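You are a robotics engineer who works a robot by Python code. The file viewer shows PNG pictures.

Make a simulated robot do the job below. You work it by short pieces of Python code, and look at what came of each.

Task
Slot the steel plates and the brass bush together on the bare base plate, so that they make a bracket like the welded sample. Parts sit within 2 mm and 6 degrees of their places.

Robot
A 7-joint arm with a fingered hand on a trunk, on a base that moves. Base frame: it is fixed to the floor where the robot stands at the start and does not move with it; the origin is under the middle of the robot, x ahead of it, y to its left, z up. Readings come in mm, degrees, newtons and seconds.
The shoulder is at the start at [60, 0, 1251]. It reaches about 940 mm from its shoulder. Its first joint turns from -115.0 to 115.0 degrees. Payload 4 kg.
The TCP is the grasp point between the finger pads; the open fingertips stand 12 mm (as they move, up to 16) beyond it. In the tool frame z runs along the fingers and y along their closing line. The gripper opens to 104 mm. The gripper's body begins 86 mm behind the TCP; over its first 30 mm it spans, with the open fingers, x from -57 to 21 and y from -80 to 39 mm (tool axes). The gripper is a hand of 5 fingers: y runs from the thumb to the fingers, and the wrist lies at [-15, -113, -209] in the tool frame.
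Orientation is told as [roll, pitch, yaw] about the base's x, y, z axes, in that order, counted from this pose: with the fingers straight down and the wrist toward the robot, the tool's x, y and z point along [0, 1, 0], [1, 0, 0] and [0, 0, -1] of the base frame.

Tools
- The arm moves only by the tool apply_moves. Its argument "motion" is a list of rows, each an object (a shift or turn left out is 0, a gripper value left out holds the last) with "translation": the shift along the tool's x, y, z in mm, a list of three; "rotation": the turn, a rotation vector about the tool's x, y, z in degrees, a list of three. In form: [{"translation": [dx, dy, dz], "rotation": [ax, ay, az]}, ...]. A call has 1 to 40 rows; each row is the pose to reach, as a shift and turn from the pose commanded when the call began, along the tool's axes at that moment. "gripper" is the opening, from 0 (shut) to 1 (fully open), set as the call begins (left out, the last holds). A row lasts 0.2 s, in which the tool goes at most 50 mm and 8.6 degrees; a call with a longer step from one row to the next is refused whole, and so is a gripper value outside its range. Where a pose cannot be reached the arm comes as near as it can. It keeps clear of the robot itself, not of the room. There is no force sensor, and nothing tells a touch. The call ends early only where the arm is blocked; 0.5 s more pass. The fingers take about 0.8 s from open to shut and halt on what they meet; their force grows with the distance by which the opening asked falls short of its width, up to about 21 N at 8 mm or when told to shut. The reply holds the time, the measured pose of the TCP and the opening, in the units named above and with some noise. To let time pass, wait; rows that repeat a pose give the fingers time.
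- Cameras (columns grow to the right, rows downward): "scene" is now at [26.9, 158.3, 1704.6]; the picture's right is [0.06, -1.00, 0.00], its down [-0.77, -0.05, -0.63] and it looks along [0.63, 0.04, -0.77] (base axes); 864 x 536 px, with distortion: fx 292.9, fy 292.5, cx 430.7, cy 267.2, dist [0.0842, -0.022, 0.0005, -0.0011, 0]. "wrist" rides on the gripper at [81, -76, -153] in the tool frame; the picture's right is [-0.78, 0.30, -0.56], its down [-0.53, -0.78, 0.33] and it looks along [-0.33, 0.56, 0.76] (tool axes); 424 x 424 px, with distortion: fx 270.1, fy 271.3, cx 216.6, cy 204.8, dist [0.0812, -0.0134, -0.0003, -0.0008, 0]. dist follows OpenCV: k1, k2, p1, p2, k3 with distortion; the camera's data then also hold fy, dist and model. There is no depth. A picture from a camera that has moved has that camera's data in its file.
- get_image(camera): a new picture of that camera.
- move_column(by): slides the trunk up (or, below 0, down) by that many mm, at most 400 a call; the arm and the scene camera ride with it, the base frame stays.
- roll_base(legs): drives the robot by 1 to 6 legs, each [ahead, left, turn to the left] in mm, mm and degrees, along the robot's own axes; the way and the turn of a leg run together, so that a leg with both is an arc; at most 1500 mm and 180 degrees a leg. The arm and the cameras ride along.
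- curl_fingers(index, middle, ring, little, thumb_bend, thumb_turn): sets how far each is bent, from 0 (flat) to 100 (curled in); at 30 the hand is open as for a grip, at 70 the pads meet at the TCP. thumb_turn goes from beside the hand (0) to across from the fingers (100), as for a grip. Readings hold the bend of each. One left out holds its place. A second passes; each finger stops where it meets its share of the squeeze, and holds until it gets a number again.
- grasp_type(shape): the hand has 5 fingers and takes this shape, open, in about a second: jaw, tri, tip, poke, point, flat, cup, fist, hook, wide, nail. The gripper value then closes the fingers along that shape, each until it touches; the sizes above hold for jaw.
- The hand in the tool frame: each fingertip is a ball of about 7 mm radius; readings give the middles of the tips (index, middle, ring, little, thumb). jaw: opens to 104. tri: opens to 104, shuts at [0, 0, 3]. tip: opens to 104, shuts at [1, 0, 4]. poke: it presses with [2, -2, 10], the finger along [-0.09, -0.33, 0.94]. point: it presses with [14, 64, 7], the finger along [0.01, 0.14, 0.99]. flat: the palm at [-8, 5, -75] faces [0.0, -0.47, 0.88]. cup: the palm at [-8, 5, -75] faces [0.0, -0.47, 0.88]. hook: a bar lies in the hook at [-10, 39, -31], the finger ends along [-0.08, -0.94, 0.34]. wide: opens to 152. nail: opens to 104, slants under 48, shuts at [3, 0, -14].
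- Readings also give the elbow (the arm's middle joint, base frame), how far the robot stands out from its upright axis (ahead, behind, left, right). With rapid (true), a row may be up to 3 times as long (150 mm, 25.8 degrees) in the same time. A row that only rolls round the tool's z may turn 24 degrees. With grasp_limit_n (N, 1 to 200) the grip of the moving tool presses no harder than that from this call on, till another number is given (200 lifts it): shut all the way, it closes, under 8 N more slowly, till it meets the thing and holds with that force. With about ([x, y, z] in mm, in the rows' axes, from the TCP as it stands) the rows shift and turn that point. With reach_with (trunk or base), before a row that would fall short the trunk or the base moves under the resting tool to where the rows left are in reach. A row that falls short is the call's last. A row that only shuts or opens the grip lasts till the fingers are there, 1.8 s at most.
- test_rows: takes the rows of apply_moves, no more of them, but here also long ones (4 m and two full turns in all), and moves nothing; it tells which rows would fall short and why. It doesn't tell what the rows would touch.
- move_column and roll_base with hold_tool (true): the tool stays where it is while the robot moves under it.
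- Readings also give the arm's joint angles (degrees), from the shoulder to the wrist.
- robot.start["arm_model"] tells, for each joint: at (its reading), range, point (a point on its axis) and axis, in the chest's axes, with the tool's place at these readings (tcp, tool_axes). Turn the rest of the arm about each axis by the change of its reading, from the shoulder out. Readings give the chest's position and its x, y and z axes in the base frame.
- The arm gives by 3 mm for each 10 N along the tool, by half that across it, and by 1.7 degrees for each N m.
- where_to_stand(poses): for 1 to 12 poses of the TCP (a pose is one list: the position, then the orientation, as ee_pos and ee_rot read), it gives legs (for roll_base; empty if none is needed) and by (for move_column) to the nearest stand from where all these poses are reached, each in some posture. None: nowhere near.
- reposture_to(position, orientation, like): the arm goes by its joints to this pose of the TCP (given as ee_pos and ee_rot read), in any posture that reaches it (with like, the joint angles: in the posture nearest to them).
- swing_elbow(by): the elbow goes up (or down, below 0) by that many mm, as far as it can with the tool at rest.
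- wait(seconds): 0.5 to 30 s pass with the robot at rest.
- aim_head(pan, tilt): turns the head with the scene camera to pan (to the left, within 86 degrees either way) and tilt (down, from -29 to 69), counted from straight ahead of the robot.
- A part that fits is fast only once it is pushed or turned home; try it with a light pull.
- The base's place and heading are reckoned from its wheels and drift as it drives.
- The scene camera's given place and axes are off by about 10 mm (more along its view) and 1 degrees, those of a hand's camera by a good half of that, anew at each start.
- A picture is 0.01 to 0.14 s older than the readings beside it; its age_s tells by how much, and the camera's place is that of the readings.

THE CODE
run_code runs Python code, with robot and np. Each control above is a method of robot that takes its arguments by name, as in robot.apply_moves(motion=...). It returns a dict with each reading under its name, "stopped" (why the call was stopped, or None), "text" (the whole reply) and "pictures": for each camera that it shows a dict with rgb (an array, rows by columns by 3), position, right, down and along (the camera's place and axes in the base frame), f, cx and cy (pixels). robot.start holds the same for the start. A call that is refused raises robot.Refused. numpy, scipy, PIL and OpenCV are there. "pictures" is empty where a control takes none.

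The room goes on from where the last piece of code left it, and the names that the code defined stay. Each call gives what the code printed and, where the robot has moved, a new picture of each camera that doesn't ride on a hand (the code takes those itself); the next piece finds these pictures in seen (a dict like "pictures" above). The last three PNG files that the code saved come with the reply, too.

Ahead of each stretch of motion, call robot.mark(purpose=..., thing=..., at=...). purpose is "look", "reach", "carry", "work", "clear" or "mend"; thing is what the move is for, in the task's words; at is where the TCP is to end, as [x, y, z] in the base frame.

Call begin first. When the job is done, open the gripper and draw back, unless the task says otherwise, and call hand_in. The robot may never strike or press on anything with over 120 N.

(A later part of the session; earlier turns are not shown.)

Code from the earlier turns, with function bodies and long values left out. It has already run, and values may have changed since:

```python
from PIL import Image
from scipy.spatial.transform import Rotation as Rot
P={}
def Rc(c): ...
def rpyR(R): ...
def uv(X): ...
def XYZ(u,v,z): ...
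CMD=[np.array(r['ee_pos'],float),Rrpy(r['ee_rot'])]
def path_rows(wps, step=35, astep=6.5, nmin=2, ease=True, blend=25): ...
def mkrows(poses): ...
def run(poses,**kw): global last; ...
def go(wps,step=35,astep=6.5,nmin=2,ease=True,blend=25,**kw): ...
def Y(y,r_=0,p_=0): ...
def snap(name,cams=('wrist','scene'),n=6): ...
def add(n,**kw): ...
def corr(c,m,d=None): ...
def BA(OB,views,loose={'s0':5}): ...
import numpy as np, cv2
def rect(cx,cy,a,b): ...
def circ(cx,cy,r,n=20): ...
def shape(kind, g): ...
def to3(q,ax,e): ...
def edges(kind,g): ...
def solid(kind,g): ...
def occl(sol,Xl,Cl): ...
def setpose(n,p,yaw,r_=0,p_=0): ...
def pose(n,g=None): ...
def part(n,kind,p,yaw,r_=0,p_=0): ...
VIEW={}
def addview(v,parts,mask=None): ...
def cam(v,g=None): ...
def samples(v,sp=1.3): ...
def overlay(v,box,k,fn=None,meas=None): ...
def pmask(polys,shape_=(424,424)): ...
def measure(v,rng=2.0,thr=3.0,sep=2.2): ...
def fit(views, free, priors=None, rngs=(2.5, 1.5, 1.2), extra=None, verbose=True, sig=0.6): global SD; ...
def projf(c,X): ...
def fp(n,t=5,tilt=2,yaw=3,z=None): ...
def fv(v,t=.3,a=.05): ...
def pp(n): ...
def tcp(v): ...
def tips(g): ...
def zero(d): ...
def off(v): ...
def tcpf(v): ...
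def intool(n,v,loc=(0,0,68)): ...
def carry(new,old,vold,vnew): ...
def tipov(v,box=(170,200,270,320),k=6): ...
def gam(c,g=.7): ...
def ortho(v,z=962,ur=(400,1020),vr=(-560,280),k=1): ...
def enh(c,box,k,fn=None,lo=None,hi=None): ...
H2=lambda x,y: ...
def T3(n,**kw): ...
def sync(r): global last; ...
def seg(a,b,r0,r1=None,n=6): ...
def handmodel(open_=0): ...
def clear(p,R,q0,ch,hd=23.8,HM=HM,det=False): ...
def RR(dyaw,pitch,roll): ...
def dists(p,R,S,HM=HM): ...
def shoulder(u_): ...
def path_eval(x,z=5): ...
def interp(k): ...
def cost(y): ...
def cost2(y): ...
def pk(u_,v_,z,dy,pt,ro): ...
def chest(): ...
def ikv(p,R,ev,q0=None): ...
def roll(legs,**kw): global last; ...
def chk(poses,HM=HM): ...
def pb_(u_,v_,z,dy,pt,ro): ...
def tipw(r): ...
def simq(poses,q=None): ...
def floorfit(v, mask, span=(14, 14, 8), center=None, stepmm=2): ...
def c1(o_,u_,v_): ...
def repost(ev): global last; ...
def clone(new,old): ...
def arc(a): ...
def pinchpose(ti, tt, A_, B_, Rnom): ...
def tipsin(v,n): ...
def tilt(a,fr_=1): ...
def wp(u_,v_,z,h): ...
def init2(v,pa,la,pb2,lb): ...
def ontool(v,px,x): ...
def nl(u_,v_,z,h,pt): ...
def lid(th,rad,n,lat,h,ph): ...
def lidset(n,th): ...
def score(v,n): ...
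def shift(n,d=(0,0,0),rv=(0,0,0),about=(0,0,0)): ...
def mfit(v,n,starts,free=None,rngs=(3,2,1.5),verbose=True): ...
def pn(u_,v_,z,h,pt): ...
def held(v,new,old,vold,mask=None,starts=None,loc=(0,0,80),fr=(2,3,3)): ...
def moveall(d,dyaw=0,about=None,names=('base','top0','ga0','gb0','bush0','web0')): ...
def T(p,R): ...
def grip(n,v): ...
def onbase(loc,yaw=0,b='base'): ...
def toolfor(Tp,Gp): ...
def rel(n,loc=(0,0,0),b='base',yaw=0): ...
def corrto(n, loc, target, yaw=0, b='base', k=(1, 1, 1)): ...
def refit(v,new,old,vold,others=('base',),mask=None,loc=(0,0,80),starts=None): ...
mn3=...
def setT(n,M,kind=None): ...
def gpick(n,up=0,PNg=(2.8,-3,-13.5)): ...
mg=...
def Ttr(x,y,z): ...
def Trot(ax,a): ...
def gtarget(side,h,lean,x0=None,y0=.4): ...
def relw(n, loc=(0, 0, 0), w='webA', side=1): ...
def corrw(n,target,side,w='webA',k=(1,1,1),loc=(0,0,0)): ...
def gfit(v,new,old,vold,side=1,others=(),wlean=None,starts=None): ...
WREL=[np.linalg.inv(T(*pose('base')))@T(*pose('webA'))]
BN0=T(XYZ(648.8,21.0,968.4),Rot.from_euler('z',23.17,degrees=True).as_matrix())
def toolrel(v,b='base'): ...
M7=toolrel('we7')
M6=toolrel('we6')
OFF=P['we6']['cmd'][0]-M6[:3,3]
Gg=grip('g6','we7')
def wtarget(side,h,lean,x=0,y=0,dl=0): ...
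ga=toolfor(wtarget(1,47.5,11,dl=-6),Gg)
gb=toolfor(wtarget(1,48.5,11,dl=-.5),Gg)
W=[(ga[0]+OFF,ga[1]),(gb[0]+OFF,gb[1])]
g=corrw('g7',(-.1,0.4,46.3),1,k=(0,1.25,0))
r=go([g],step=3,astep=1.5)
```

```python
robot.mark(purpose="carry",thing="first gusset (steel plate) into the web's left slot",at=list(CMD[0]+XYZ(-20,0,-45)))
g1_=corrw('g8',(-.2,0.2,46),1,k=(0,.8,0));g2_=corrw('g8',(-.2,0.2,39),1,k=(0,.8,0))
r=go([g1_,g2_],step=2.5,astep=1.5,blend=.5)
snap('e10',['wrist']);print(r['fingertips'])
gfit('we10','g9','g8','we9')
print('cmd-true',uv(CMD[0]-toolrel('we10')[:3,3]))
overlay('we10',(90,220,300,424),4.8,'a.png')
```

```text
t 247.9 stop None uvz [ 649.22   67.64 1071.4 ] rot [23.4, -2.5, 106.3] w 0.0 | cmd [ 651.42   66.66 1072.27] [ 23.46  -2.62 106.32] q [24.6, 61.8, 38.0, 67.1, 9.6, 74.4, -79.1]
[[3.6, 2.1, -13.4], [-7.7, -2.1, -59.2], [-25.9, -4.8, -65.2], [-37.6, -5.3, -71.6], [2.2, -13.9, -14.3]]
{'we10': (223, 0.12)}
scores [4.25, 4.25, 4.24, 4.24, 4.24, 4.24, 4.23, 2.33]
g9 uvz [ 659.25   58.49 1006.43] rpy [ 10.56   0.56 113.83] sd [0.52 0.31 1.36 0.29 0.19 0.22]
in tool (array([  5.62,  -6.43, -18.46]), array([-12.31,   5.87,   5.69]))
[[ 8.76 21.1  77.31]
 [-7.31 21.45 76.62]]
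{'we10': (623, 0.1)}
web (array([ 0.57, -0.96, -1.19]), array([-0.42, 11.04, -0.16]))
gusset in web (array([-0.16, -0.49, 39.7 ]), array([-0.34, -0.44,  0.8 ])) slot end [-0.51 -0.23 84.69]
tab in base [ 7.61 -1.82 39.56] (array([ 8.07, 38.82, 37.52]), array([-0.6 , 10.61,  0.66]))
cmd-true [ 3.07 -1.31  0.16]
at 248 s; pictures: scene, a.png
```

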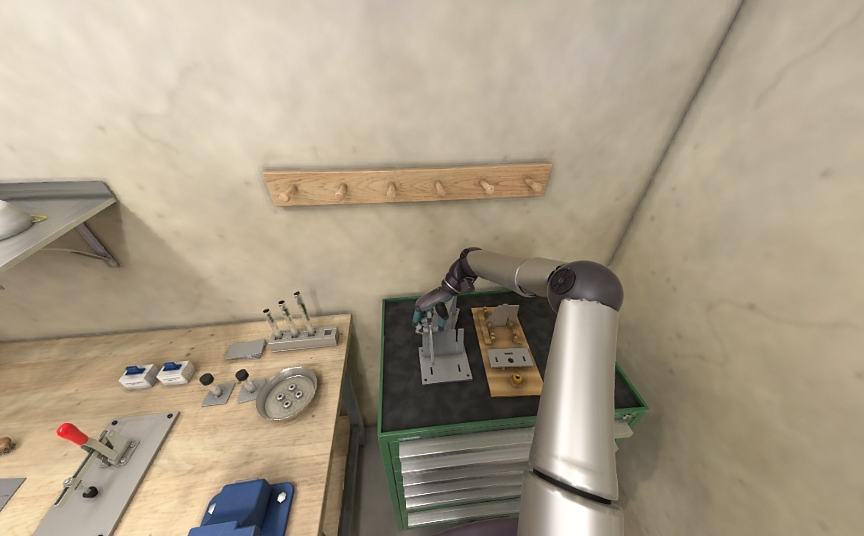

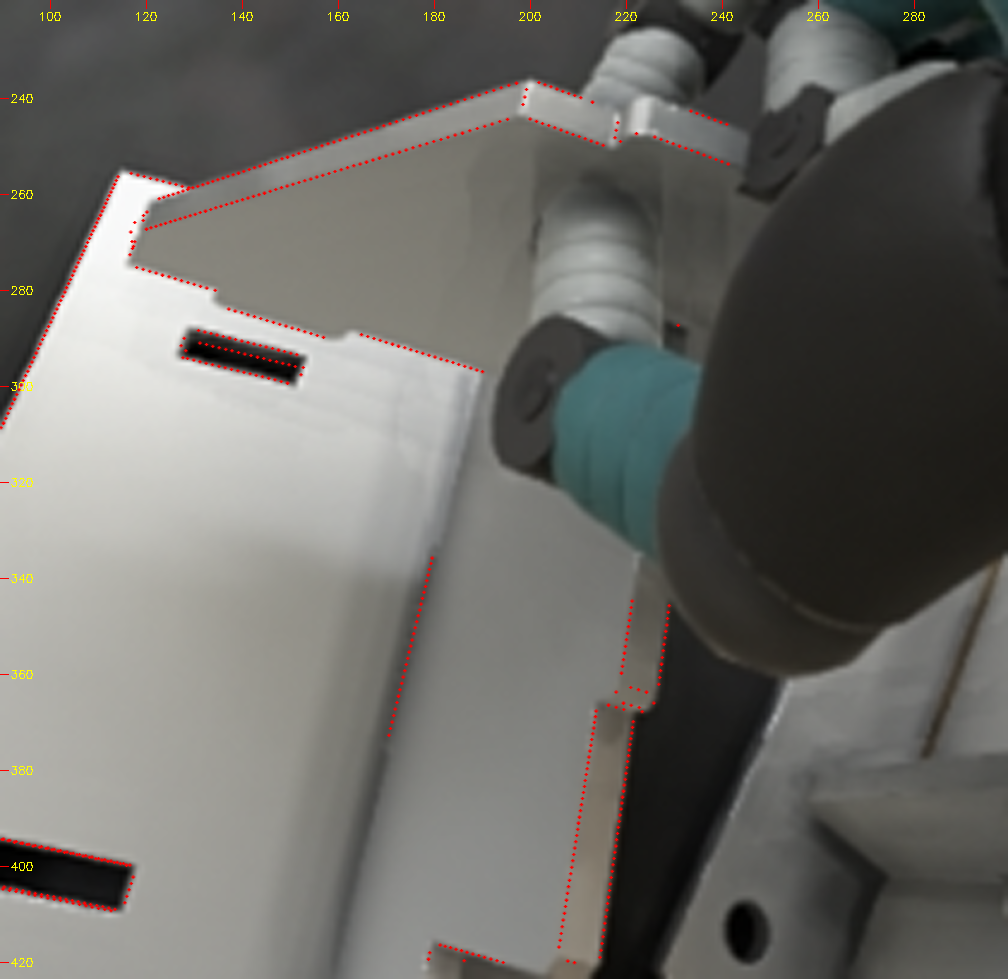

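```python
Gc=np.linalg.inv(T(*CMD))@wtarget(1,38.5,10.7)@Trot('z',.6)
W=[toolfor(wtarget(1,h,l),Gc) for h,l in[(28,10.7),(21,9),(16,5),(13,1.5),(11.5,0)]]
r=go(W,step=5,astep=2.5,blend=2)
snap('e11',['wrist']);print(r['fingertips'])
WREL[0]=Ttr(0,0,0.3)@Trot('z',180)
gfit('we11','g10','g9','we10',wlean=(-3,-1.5,0,1.5,3),starts=[((0,0,0),(c_,a,b),(0,23,78)) for c_ in(-1,1.5,4) for a in(-1.5,1) for b in(-1.5,1.5)])
print('cmd-true',uv(CMD[0]-toolrel('we11')[:3,3]))
overlay('we11',(70,200,300,424),4.4,'a.png')
```

```text
t 250.3 stop None uvz [ 628.42   65.45 1044.  ] rot [13.0, -3.9, 106.4] w 0.0 | cmd [ 631.61   66.96 1043.31] [ 12.82  -3.85 106.32] q [30.6, 58.0, 40.6, 81.9, 9.4, 58.1, -88.4]
[[3.6, 2.1, -13.4], [-7.7, -2.1, -59.2], [-25.9, -4.8, -65.2], [-37.6, -5.3, -71.6], [2.2, -13.9, -14.3]]
{'we11': (228, 0.11)}
scores [3.95, 3.94, 3.94, 3.93, 3.93, 3.93, 3.92, 3.92, 3.11, 3.11, 2.98, 2.96]
g10 uvz [650.91  58.61 979.2 ] rpy [ -0.04   0.15 114.57] sd [0.29 0.38 1.32 0.28 0.19 0.2 ]
in tool (array([  4.86,  -5.8 , -16.9 ]), array([-12.23,   5.69,   6.92]))
[[ 8.   21.42 78.87]
 [-8.06 22.1  78.3 ]]
{'we11': (601, 0.1)}
scores [3.85, 3.56, 2.27, 2.22, 1.75]
webA uvz [648.89  18.25 967.68] rpy [   0.03   -1.39 -157.09] sd [1.04 0.54 0.9  0.32 0.77 0.32]
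{'we11': (601, 0.1)}
web (array([-2.11, -0.57, -0.65]), array([-0.11,  1.8 , -0.28]))
gusset in web (array([ 1.72,  0.43, 11.81]), array([-0.09, -1.83,  1.72])) slot end [ 0.28  0.46 56.79]
tab in base [ 0.2  -1.36  4.  ] (array([ 0.19, 39.87, 11.03]), array([-0.15, -0.03,  1.44]))
cmd-true [ 3.63 -0.49 -1.  ]
at 250 s; pictures: scene, a.png
```

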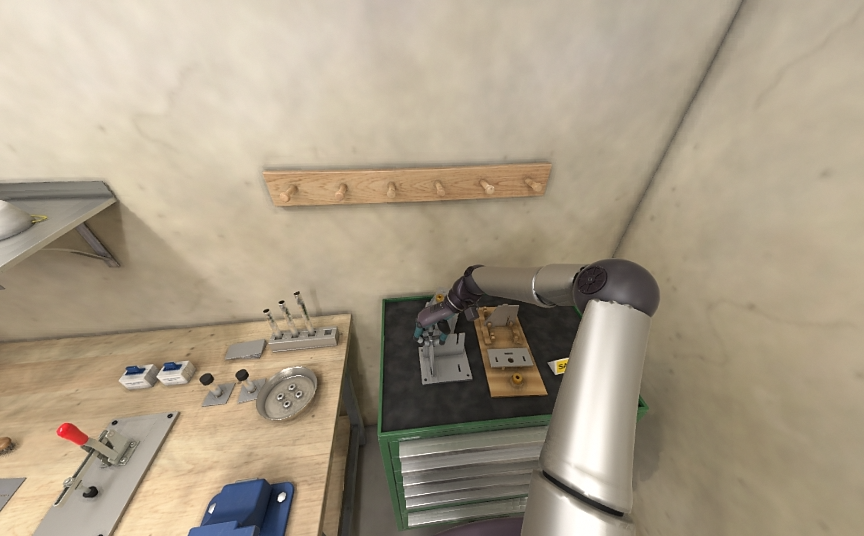

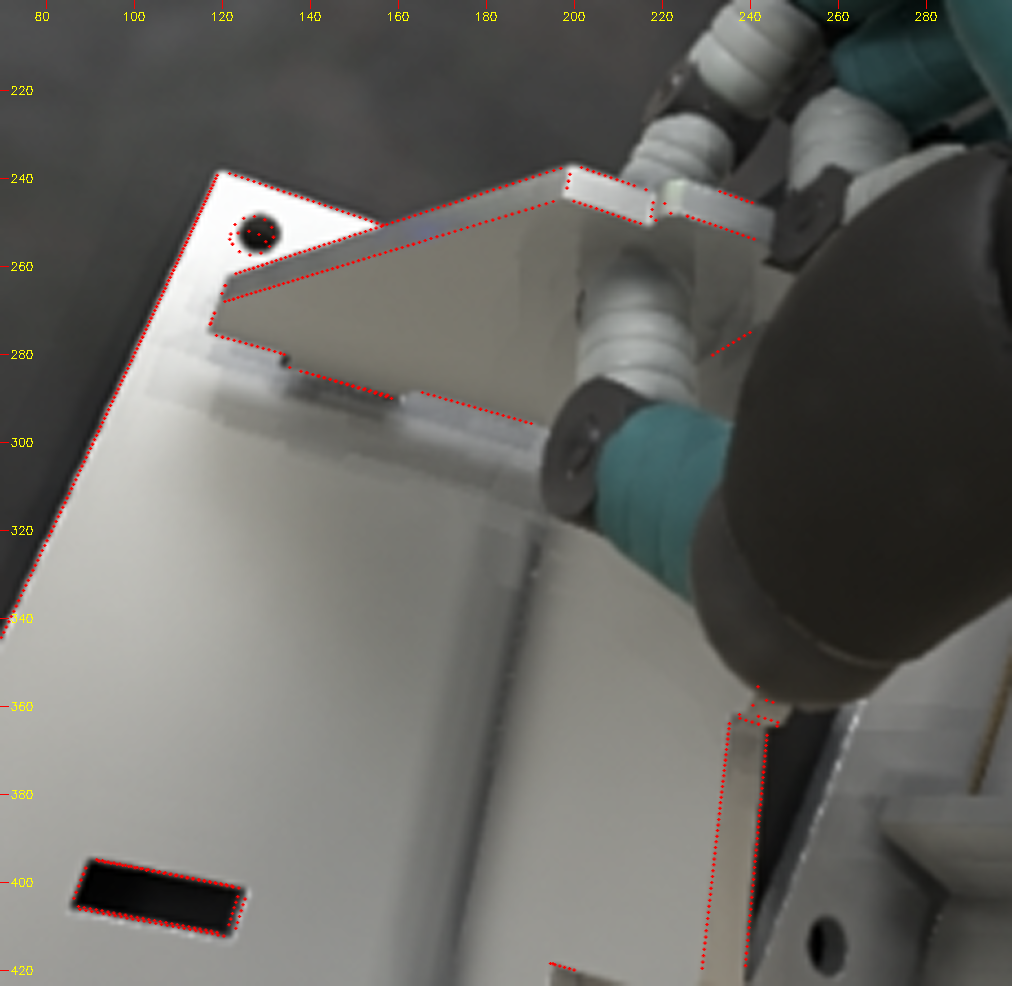

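```python
def about(p,R,c,D,d=(0,0,0)): return c+D@(p-c)+np.array(d,float),D@R
Rz=lambda a:Rot.from_euler('z',a,degrees=True).as_matrix()
c=pose('g10')[0]
g=about(CMD[0],CMD[1],c,Rz(-1.7),XYZ(0,.2,-2.2))
r=go([g],step=2,astep=1)
snap('e12',['wrist']);print(r['fingertips'])
def gfit2(v,new,old,vold,side=1,others=(),z=78,starts=None):
    held(v,new,old,vold,mask=mg,loc=(0,23,z),starts=starts or [((0,0,0),(c_,a,b),(0,23,z)) for c_ in(-1,1) for a in(-1,1) for b in(-1,1)])
    VIEW[v]['parts']=[new,'base']+list(others);VIEW[v]['mask']=mg
    setT('webA',T(*pose('base'))@Ttr(0,0,.4)@Trot('z',180));VIEW[v]['parts'].append('webA')
    fit([v],fp('base',2,0,1),rngs=(3,2),verbose=False)
    setT('webA',T(*pose('base'))@Ttr(0,0,.4)@Trot('z',180))
    fit([v],{**fp(new,2,2,2),**fp('base',2,0,1),**fp('webA',.5,1,.5)},rngs=(2,1.5,1.2))
    print('web',rel('webA',yaw=180));print('tab in base',rel(new,(0,48.5,-7),yaw=90)[0]-[-48.5,40*side,0],rel(new,yaw=90));print('cmd-true',uv(CMD[0]-toolrel(v)[:3,3]))
gfit2('we12','g11','g10','we11')
overlay('we12',(105,245,205,315),10,'a.png')
```

```text
t 251.3 stop None uvz [ 630.35   66.13 1041.7 ] rot [12.8, -3.8, 104.6] w 0.0 | cmd [ 631.87   67.72 1041.11] [ 12.82  -3.85 104.62] q [31.1, 57.7, 40.6, 83.0, 10.1, 56.1, -87.8]
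[[5.2, 2.2, -13.4], [-7.7, -2.1, -59.2], [-25.9, -4.8, -65.2], [-37.6, -5.3, -71.6], [1.5, -13.1, -13.8]]
{'we12': (224, 0.1)}
scores [3.93, 3.93, 3.93, 3.93, 3.93, 3.92, 3.92, 3.91]
g11 uvz [649.76  59.69 975.72] rpy [  0.55   0.82 112.28] sd [0.26 0.4  1.35 0.27 0.2  0.19]
in tool (array([  3.98,  -5.64, -12.89]), array([-11.64,   6.28,   6.47]))
[[ 7.82 23.05 79.41]
 [-7.75 21.4  77.73]]
{'we12': (581, 0.1)}
web (array([-0.29,  0.17,  0.01]), array([ 0.13, -0.49, -0.22]))
tab in base [-0.44  1.34 -0.86] (array([-0.38, 40.77,  5.69]), array([-0.78,  0.52, -0.79]))
cmd-true [ 3.43 -1.98  2.11]
at 251 s; pictures: scene, a.png
```

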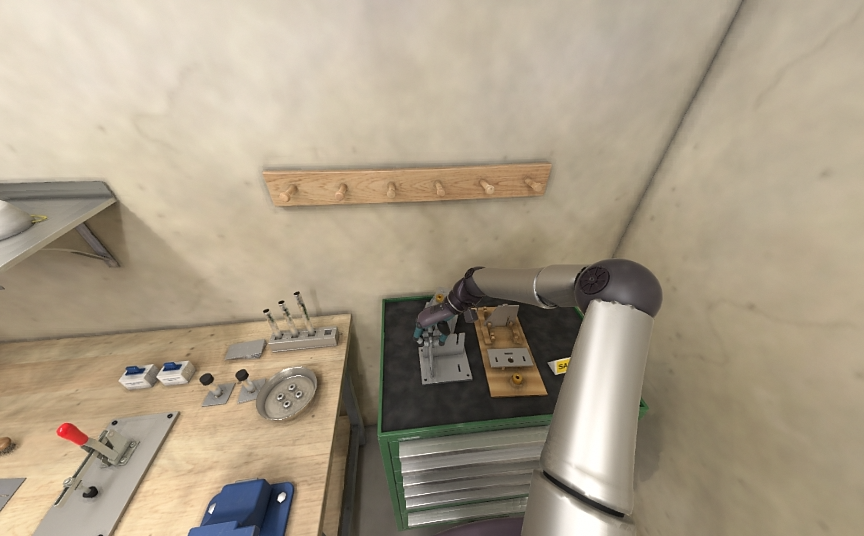

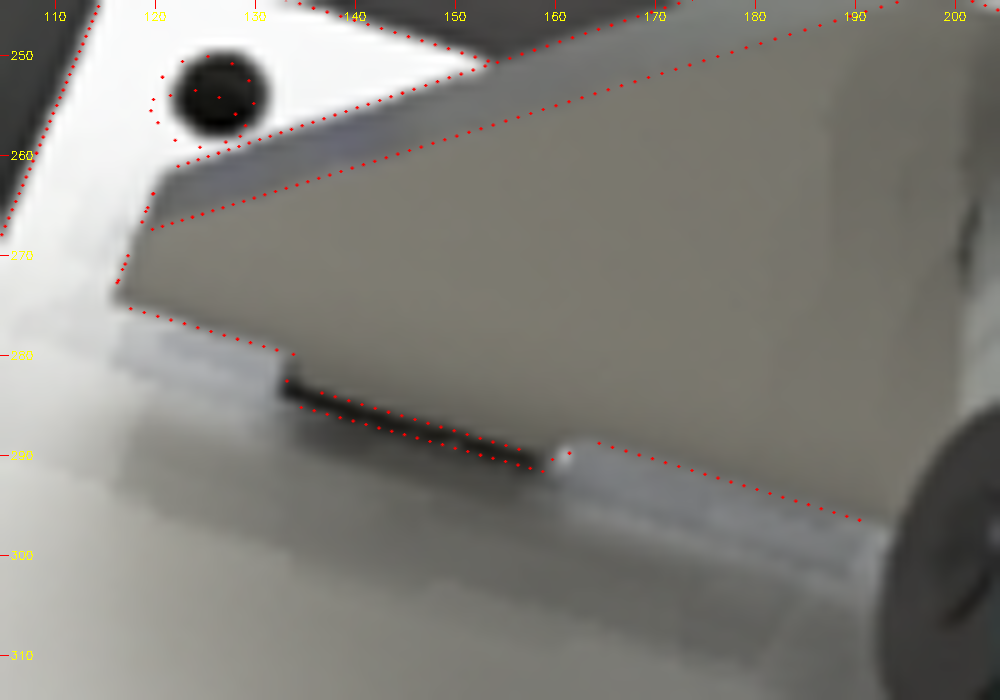

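```python
c=pose('g11')[0]
g1_=about(CMD[0],CMD[1],c,Rz(.45),XYZ(0.1,-.1,-1));g2_=about(CMD[0],CMD[1],c,Rz(.45),XYZ(0.1,-.1,-5))
r=go([g1_,g2_],step=2,astep=1,blend=.5)
snap('e13',['wrist']);print(r['fingertips'])
gfit2('we13','g12','g11','we12')
a=[enh(P[v],(105,255,205,305),10,lo=40,hi=220) for v in('we12','we13')];Image.fromarray(np.vstack(a)).save('a.png')
```

```text
t 252.3 stop None uvz [ 630.01   65.85 1036.4 ] rot [12.8, -4.0, 105.1] w 0.0 | cmd [ 631.91   67.48 1036.11] [ 12.82  -3.85 105.07] q [30.9, 58.4, 40.5, 82.4, 9.8, 56.5, -88.3]
[[4.5, 3.1, -13.5], [-7.7, -2.1, -59.2], [-25.9, -4.8, -65.2], [-37.6, -5.3, -71.6], [1.5, -13.1, -13.8]]
{'we13': (220, 0.09)}
scores [3.8, 3.8, 3.8, 3.8, 3.8, 3.8, 3.79, 3.79]
g12 uvz [650.86  59.47 973.24] rpy [  0.87   0.05 113.24] sd [0.28 0.42 1.31 0.27 0.2  0.23]
in tool (array([  4.3 ,  -5.99, -13.92]), array([-11.3 ,   5.7 ,   6.97]))
[[ 9.05 22.02 78.29]
 [-7.34 21.29 76.78]]
{'we13': (592, 0.08)}
web (array([ 0.53, -0.28,  0.52]), array([ 0.17, -0.26, -0.12]))
tab in base [-0.32 -0.45 -0.65] (array([-0.22, 39.67,  5.61]), array([-0.04,  0.88,  0.13]))
cmd-true [ 2.81 -0.06 -2.18]
at 252 s; pictures: scene, a.png
```

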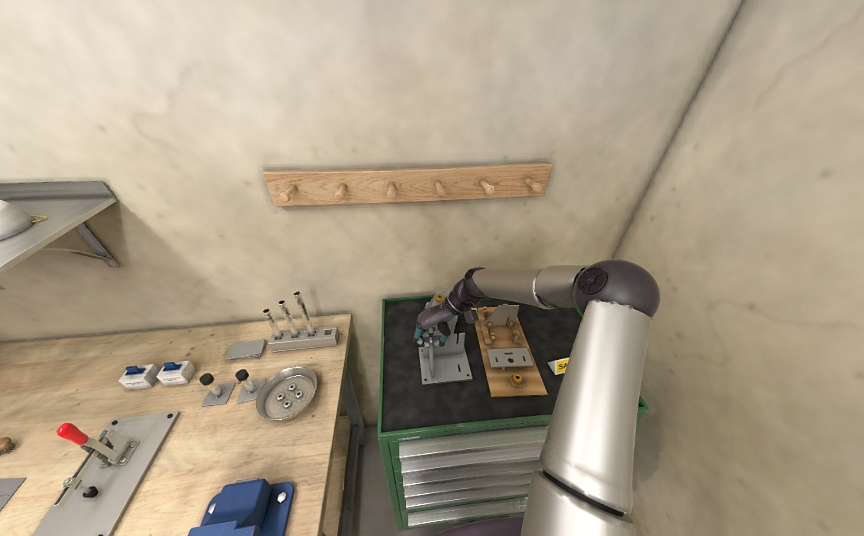

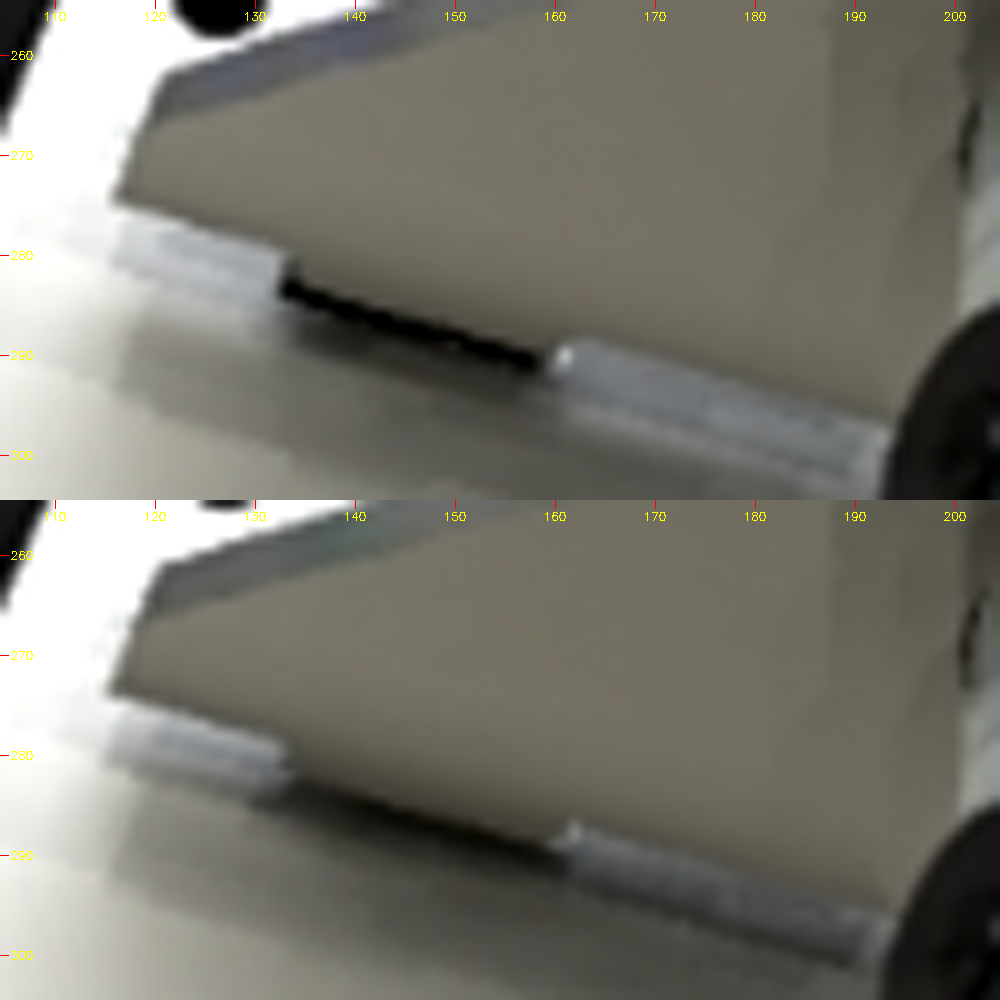

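```python
robot.mark(purpose="work",thing="first gusset: press it home",at=list(CMD[0]-[0,0,6]))
r=go([(CMD[0]+XYZ(0,0,-6),CMD[1])],step=2.5)
snap('e14',['wrist']);print(r['fingertips'])
gfit2('we14','g13','g12','we13')
a=[enh(P[v],(105,255,205,305),10,lo=40,hi=220) for v in('we13','we14')];Image.fromarray(np.vstack(a)).save('a.png')
overlay('we14',(70,200,300,424),4.4,'b.png')
```

```text
t 253.2 stop None uvz [ 630.82   65.71 1035.1 ] rot [12.7, -4.2, 105.3] w 0.0 | cmd [ 631.91   67.48 1030.11] [ 12.82  -3.85 105.07] q [30.9, 58.8, 40.6, 82.4, 9.8, 56.1, -88.6]
[[4.5, 3.1, -13.5], [-7.7, -2.1, -59.2], [-25.9, -4.8, -65.2], [-37.6, -5.3, -71.6], [1.5, -13.1, -13.8]]
{'we14': (222, 0.12)}
scores [3.89, 3.89, 3.89, 3.89, 3.88, 3.88, 3.88, 3.88]
g13 uvz [651.04  59.11 970.15] rpy [  0.92   0.34 112.2 ] sd [0.27 0.4  1.34 0.27 0.2  0.19]
in tool (array([  4.08,  -5.65, -13.42]), array([-11.1 ,   5.93,   5.88]))
[[ 8.69 22.34 78.87]
 [-7.67 21.31 77.24]]
{'we14': (607, 0.1)}
web (array([ 0.56, -0.  ,  0.49]), array([ 0.31, -0.18, -0.02]))
tab in base [-0.35  0.36 -3.35] (array([-0.24, 39.66,  2.83]), array([-0.41,  0.96, -0.88]))
cmd-true [ 2.79 -0.58 -6.05]
at 253 s; pictures: scene, a.png, b.png
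```

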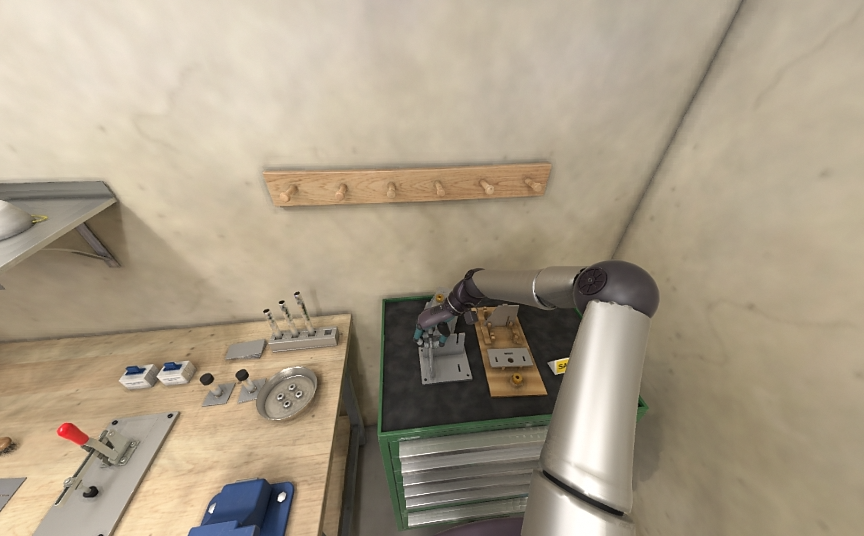

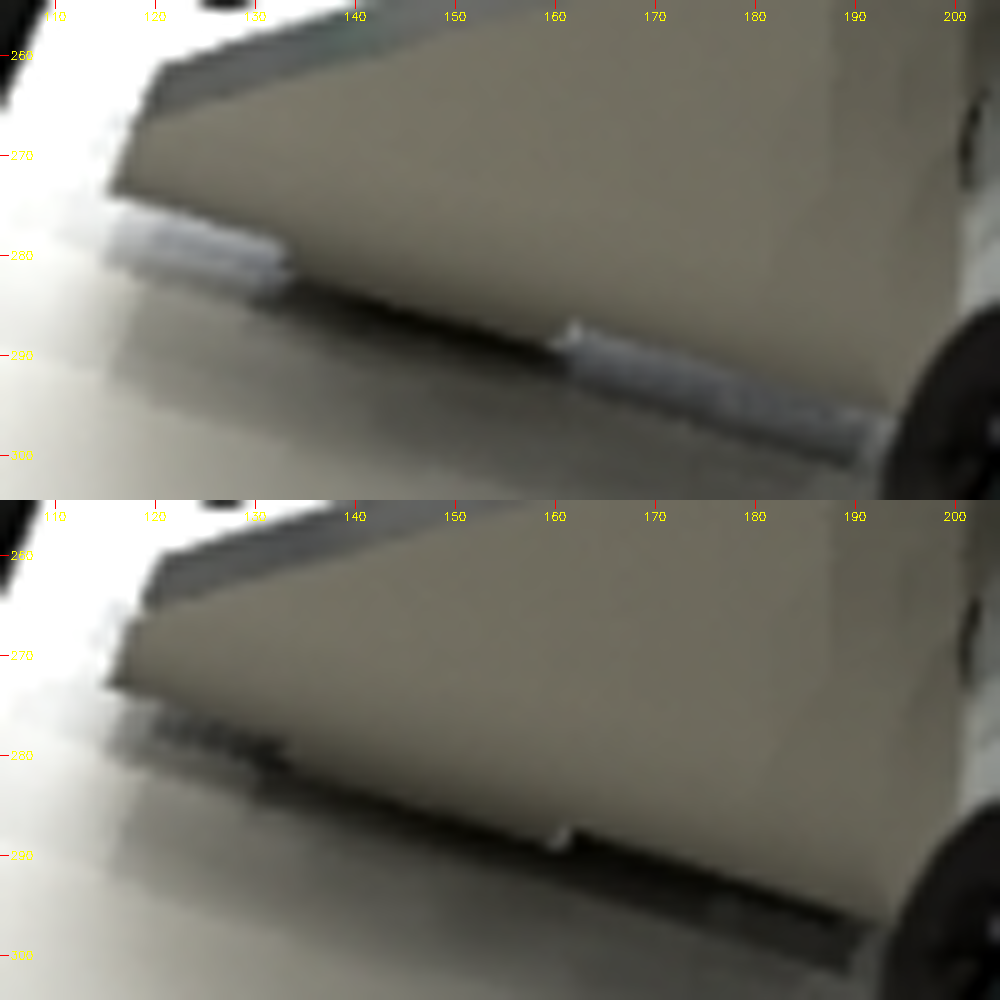

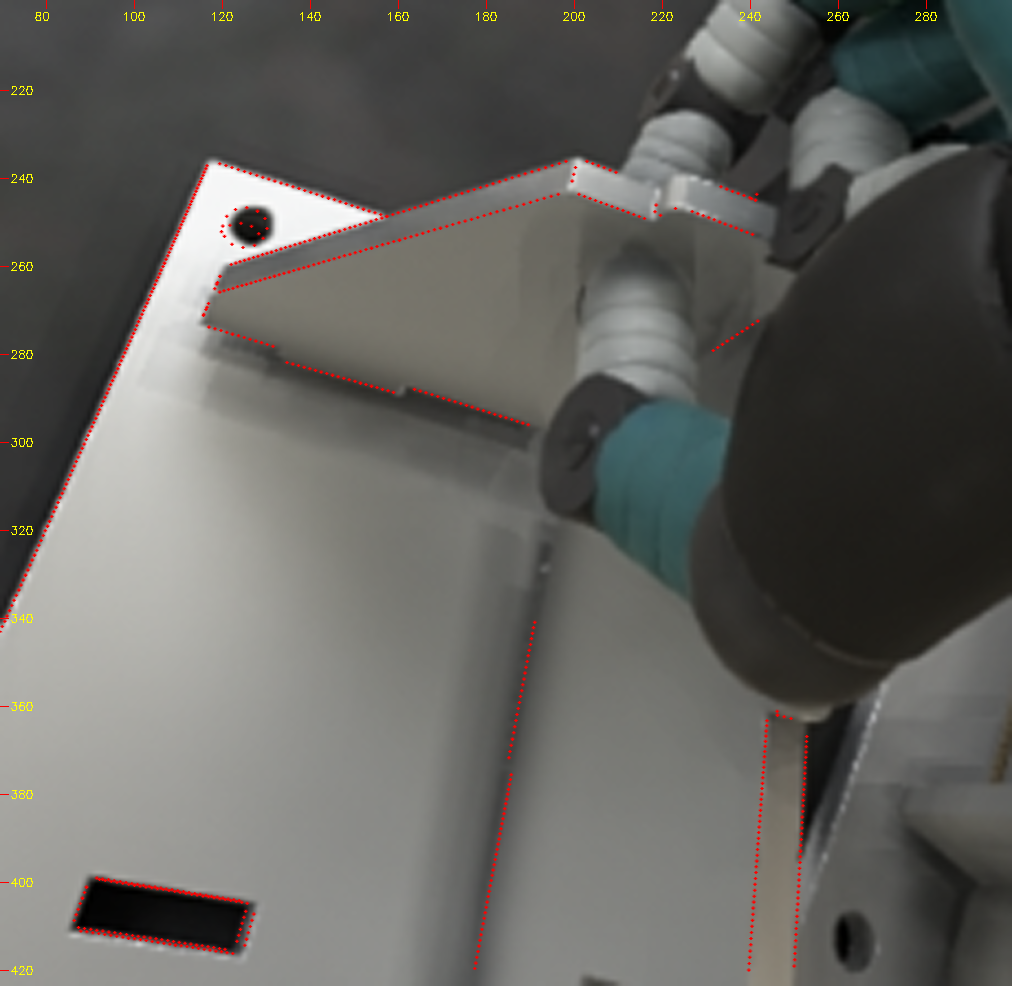

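```python
robot.mark(purpose="clear",thing="first gusset (steel plate)",at=list(CMD[0]+[0,0,4.5]))
r=go([(CMD[0]+XYZ(0,-.3,4.5),CMD[1])],step=4)
r=run([(CMD[0],CMD[1])],gripper=.27)
snap('e15',['wrist']);print(r['fingertips'])
mg_=mg;mg=mn3|pmask([[(222,232),(240,226),(250,232),(247,266),(238,250)]])
clone('g14','g13')
addview('we15',['g14'],mg);mfit('we15','g14',[((0,0,dz),(a,0,0),(0,0,0)) for dz in(0,-3) for a in(-1,0,1)],free=fp('g14',2,1,1))
VIEW['we15']['parts']=['g14','base','webA'];fit(['we15'],{**fp('g14',2,1,1),**fp('base',2,0,1),**fp('webA',.5,1,.5)},rngs=(3,2,1.5,1.2));print(rel('g14',yaw=90),rel('webA',yaw=180));pp('base')
mg=mg_
a=[enh(P[v],(105,255,205,305),10,lo=40,hi=220) for v in('we14','we15')];Image.fromarray(np.vstack(a)).save('a.png')
overlay('we15',(70,200,300,424),4.4,'b.png')
```

```text
t 253.9 stop None uvz [ 630.44   65.33 1035.3 ] rot [12.6, -4.2, 105.3] w 0.0 | cmd [ 631.91   67.18 1034.61] [ 12.82  -3.85 105.07] q [31.1, 58.6, 40.6, 82.6, 9.8, 56.1, -88.7]
t 255.5 stop None uvz [ 630.71   62.7  1037.7 ] rot [12.5, -4.1, 105.1] w 29.1 | cmd [ 631.91   67.18 1034.61] [ 12.82  -3.85 105.07] q [31.1, 58.4, 40.5, 82.4, 9.8, 56.3, -88.4]
[[3.2, 21.5, -14.4], [-8.8, -4.5, -45.5], [-25.4, -7.4, -56.1], [-35.9, -6.7, -62.9], [2.0, -21.9, -14.7]]
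{'we15': (227, 0.14)}
scores [3.74, 3.73, 3.72, 3.72, 3.71, 3.24]
g14 uvz [649.78  58.27 967.12] rpy [  0.22   1.12 112.18] sd [0.27 0.35 1.22 0.27 0.19 0.19]
{'we15': (575, 0.1)}
(array([-0.08, 39.99, -0.98]), array([-1.05,  0.17, -0.73])) (array([ 1.43,  0.64, -0.49]), array([ 0.19, -0.54,  0.23]))
base uvz [649.48  18.28 968.28] rpy [ 0.    0.   22.88] sd [0.04 0.06 0.21 0.   0.   0.05]
at 256 s; pictures: scene, a.png, b.png
```

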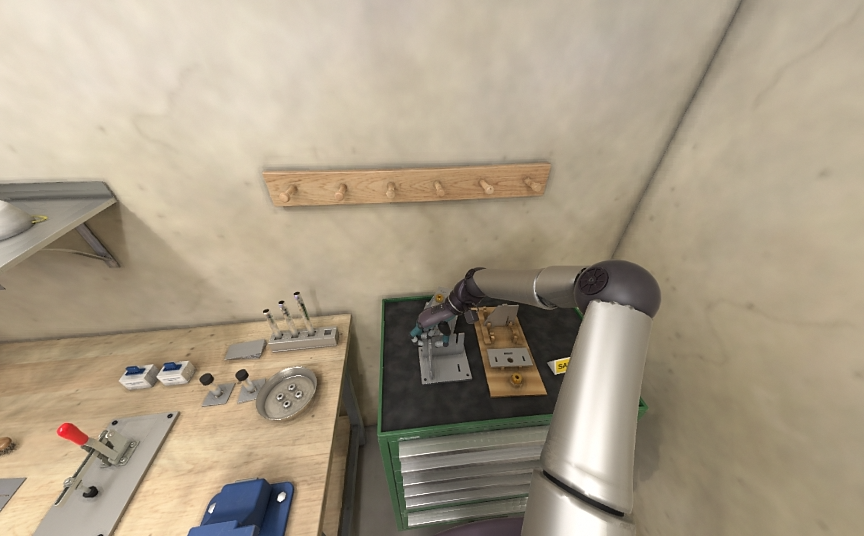

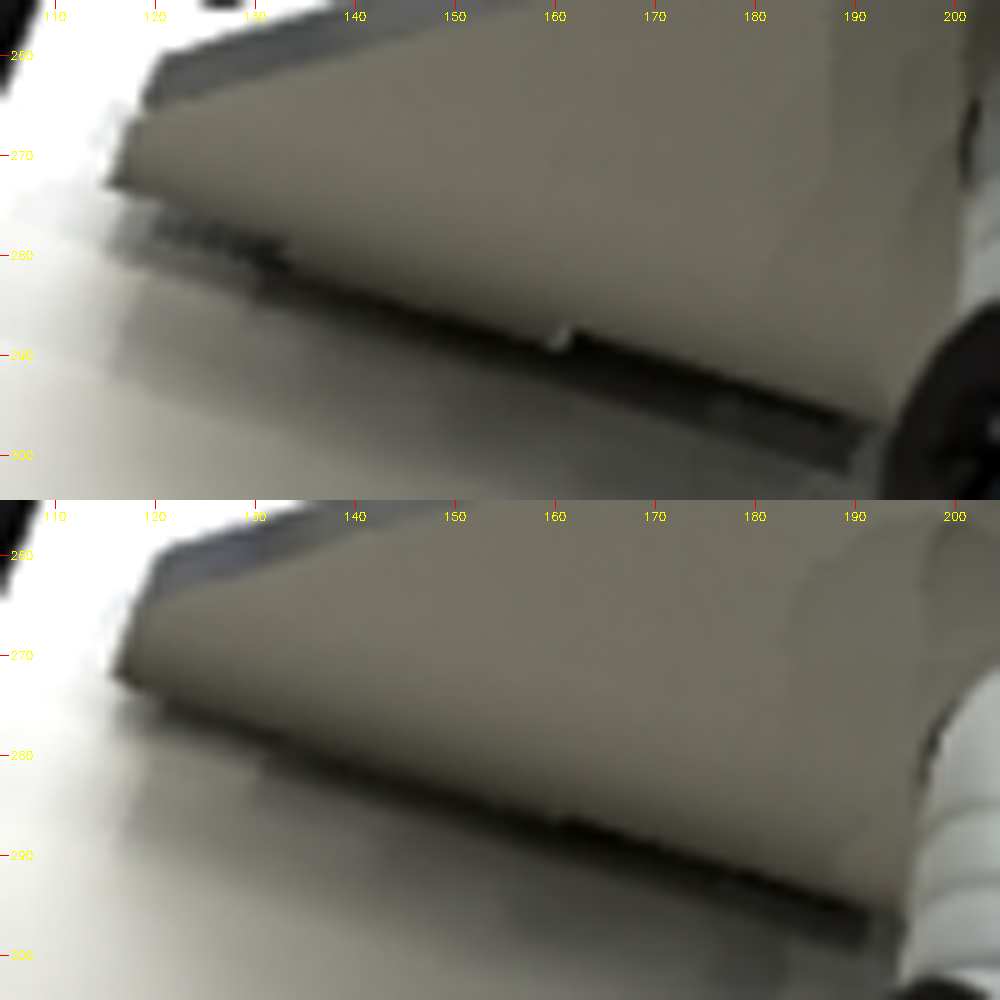

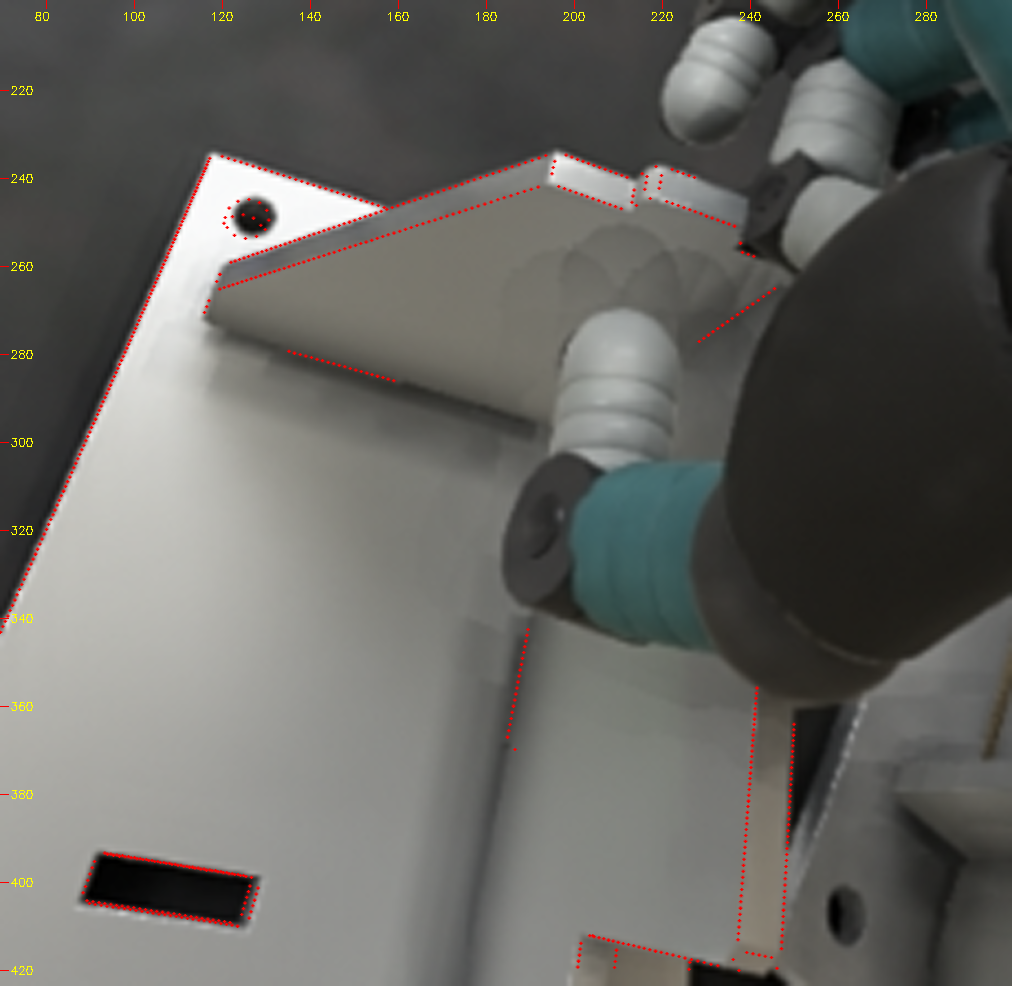

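```python
setT('gL',T(*pose('base'))@Ttr(0,40,0)@Trot('z',90),'gus')
g=gpick('ga0',43,PNg=(3.0,-4,-14));print(uv(g[0]),rpyR(g[1]))
p0=CMD[0].copy()
W=[(p0+XYZ(0,0,52),CMD[1]),(XYZ(660,-50,1112),Y(70)),(g[0]+XYZ(-10,25,16),Y(26)),g]
ps=path_rows(W,step=36,astep=8,blend=18);print(len(ps),simq(ps)[0],[uv(p).round(0).tolist() for p,R in ps[:6]])
robot.mark(purpose="reach",thing="second gusset (steel plate) in the rack",at=list(gpick('ga0')[0]))
r=run(ps)
snap('f1',['wrist','scene']);print(r['fingertips'])
addview('wf1',['ga0','top0'],mn3)
overlay('wf1',(0,120,320,424),3.3,'a.png')
```

```text
[ 739.02 -186.91 1082.66] [ 0.    0.   19.31]
17 [ 24.3  42.2   6.3  85.9  20.5  17.6 -35. ] [[632.0, 67.0, 1039.0], [632.0, 67.0, 1052.0], [632.0, 67.0, 1074.0], [636.0, 50.0, 1090.0], [642.0, 27.0, 1095.0], [647.0, 4.0, 1100.0]]
t 259.6 stop None uvz [ 735.57 -188.44 1083.4 ] rot [0.0, -0.1, 19.1] w 28.6 | cmd [ 739.02 -186.91 1082.66] [-0.    0.   19.31] q [25.8, 41.6, 7.5, 87.0, 20.5, 16.9, -35.6]
[[3.2, 21.5, -14.4], [-9.3, -3.1, -46.9], [-25.4, -7.4, -56.1], [-36.1, -8.6, -62.3], [2.0, -21.9, -14.7]]
at 260 s; pictures: scene, a.png
```

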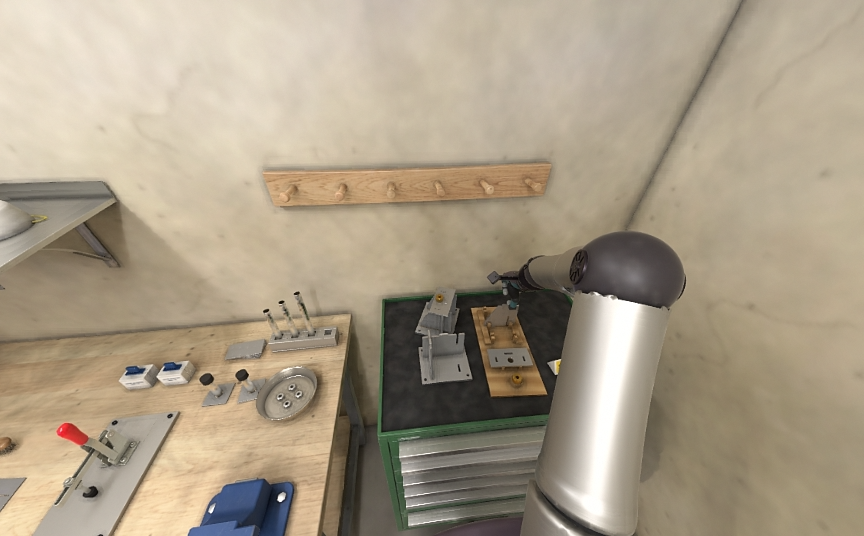

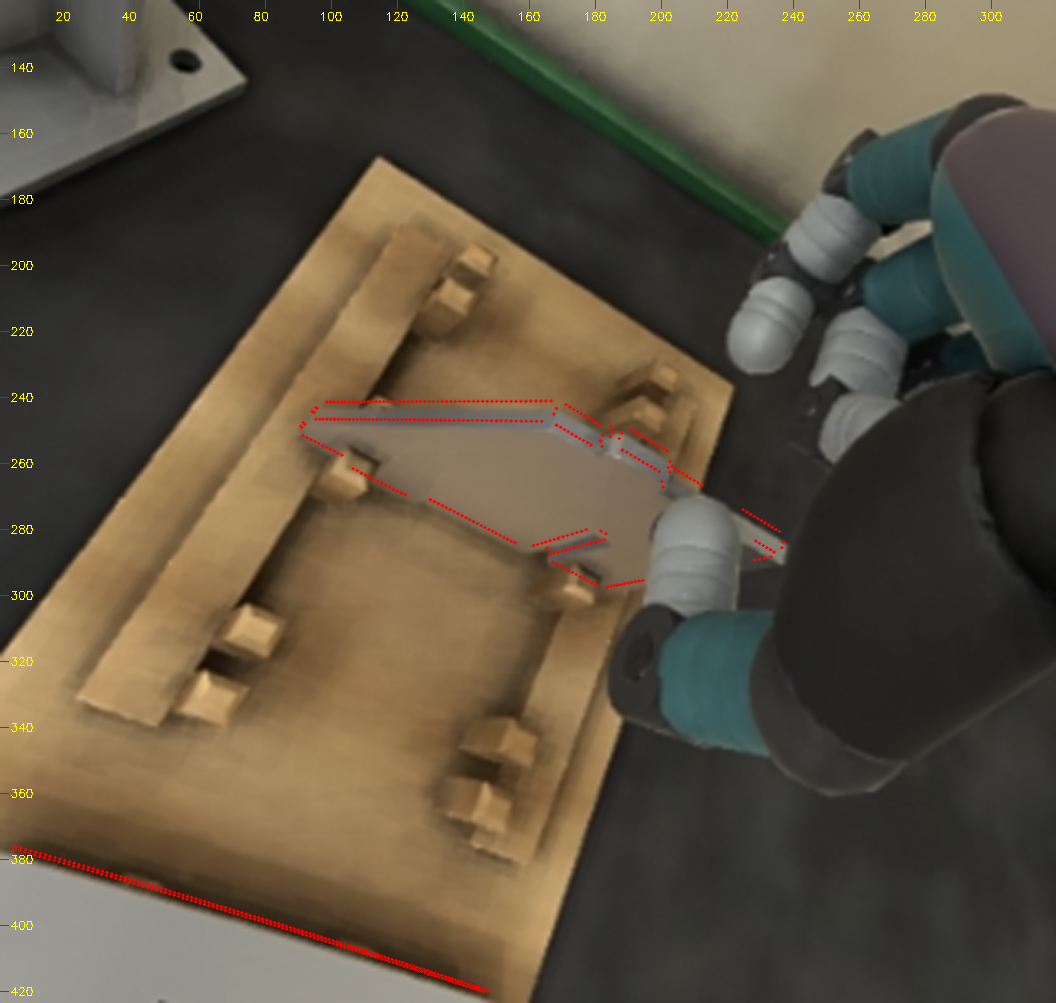

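```python
VIEW['wf1']=dict(parts=['ga0'],mask=mn3|pmask([[(92,264),(104,252),(116,258),(114,268),(103,275)],[(163,298),(174,288),(183,293),(180,304),(170,308)]]))
fit(['wf1'],fp('ga0',2,.5,1),rngs=(3,2,1.5));pp('ga0');it=intool('ga0','wf1',(0,19.5,80));print(it)
d=it[0]-np.array([3.3+1.5,-4.5,-14.5]);p=CMD[0]+CMD[1]@d;print(d)
r=go([(p,CMD[1])],step=16)
snap('f2',['wrist']);addview('wf2',['h0'],mn3|pmask([[(112,262),(126,244),(139,252),(136,264),(124,268)],[(183,290),(200,285),(200,310),(183,310)]]));clone('h0','ga0')
mfit('wf2','h0',[((a,b,0),) for a in(-1.5,1.5) for b in(-1.5,1.5)],free=fp('h0',2,.5,1));print(intool('h0','wf2',(0,19.5,80)))
overlay('wf2',(70,170,280,340),4.8,'a.png')
```

```text
{'wf1': (262, 0.15)}
ga0 uvz [ 731.53 -203.74  975.06] rpy [-0.14 -0.11 19.12] sd [0.3  0.28 0.8  0.17 0.12 0.13]
(array([ 5.74, -3.09, 29.08]), array([-0.17,  0.09,  0.09]))
[ 0.94  1.41 43.58]
t 261.0 stop None uvz [ 736.96 -188.5  1039.4 ] rot [0.0, -0.1, 19.1] w 28.6 | cmd [ 740.5  -186.08 1039.08] [-0.    0.   19.31] q [27.2, 46.7, 10.0, 87.2, 20.5, 11.6, -37.6]
{'wf2': (265, 0.14)}
scores [2.85, 2.85, 2.85, 2.85]
h0 uvz [ 731.89 -203.71  974.68] rpy [ 0.2  -0.88 18.83] sd [0.34 0.3  0.92 0.18 0.15 0.18]
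(array([  2.8 ,  -5.45, -13.55]), array([ 0.26, -0.72, -0.26]))
at 261 s; pictures: scene, a.png
```

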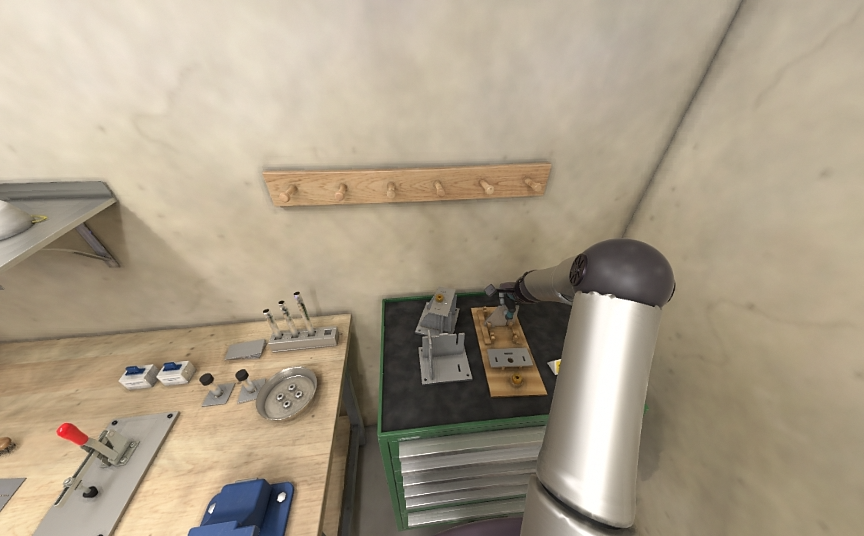

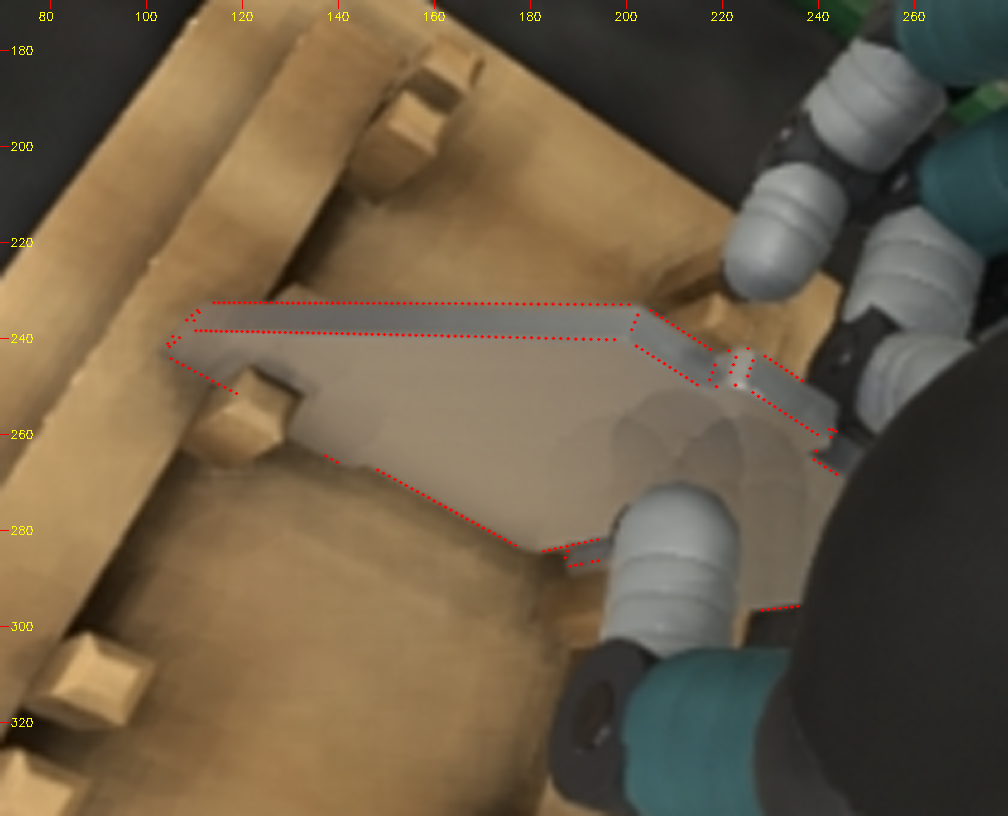

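```python
r=run([(CMD[0],CMD[1])],gripper=0,grasp_limit_n=7)
robot.mark(purpose="carry",thing="second gusset (steel plate): lift it out of the rack",at=list(CMD[0]+[0,0,45]))
p0=CMD[0].copy()
r=go([(p0+XYZ(1.2,0,4),CMD[1]),(p0+XYZ(1.2,0,14),CMD[1])],step=4,blend=2,grasp_limit_n=13)
snap('f3',['wrist']);print(r['fingertips'])
held('wf3','h1','h0','wf2',mask=mg,loc=(0,19.5,80))
overlay('wf3',(70,170,280,340),4.8,'a.png')
```

```text
t 264.6 stop None uvz [ 736.63 -188.25 1039.7 ] rot [-0.1, -0.2, 19.1] w 0.0 | cmd [ 740.5  -186.08 1039.08] [-0.    0.   19.31] q [27.3, 46.6, 10.1, 87.4, 20.5, 11.4, -37.6]
t 266.4 stop None uvz [ 739.33 -186.8  1051.8 ] rot [-0.1, -0.2, 19.1] w 0.0 | cmd [ 741.7  -186.08 1053.08] [-0.    0.   19.31] q [26.6, 45.2, 9.3, 87.2, 20.4, 12.9, -36.8]
[[4.0, 2.9, -12.4], [-8.3, -1.2, -57.6], [-26.0, -4.4, -65.0], [-36.8, -5.5, -71.0], [3.6, -12.5, -15.0]]
{'wf3': (265, 0.18)}
scores [2.87, 2.87, 2.87, 2.87, 2.87, 2.26, 2.26, 2.26, 2.26, 2.03, 1.75, 1.64]
h1 uvz [ 731.52 -203.03  986.61] rpy [-1.04  0.39 19.13] sd [0.29 0.25 0.84 0.18 0.15 0.16]
in tool (array([  3.97,  -5.98, -14.91]), array([-1.  ,  0.62, -0.02]))
[[ 8.9  19.57 77.59]
 [-6.52 19.13 80.01]]
at 266 s; pictures: scene, a.png
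```

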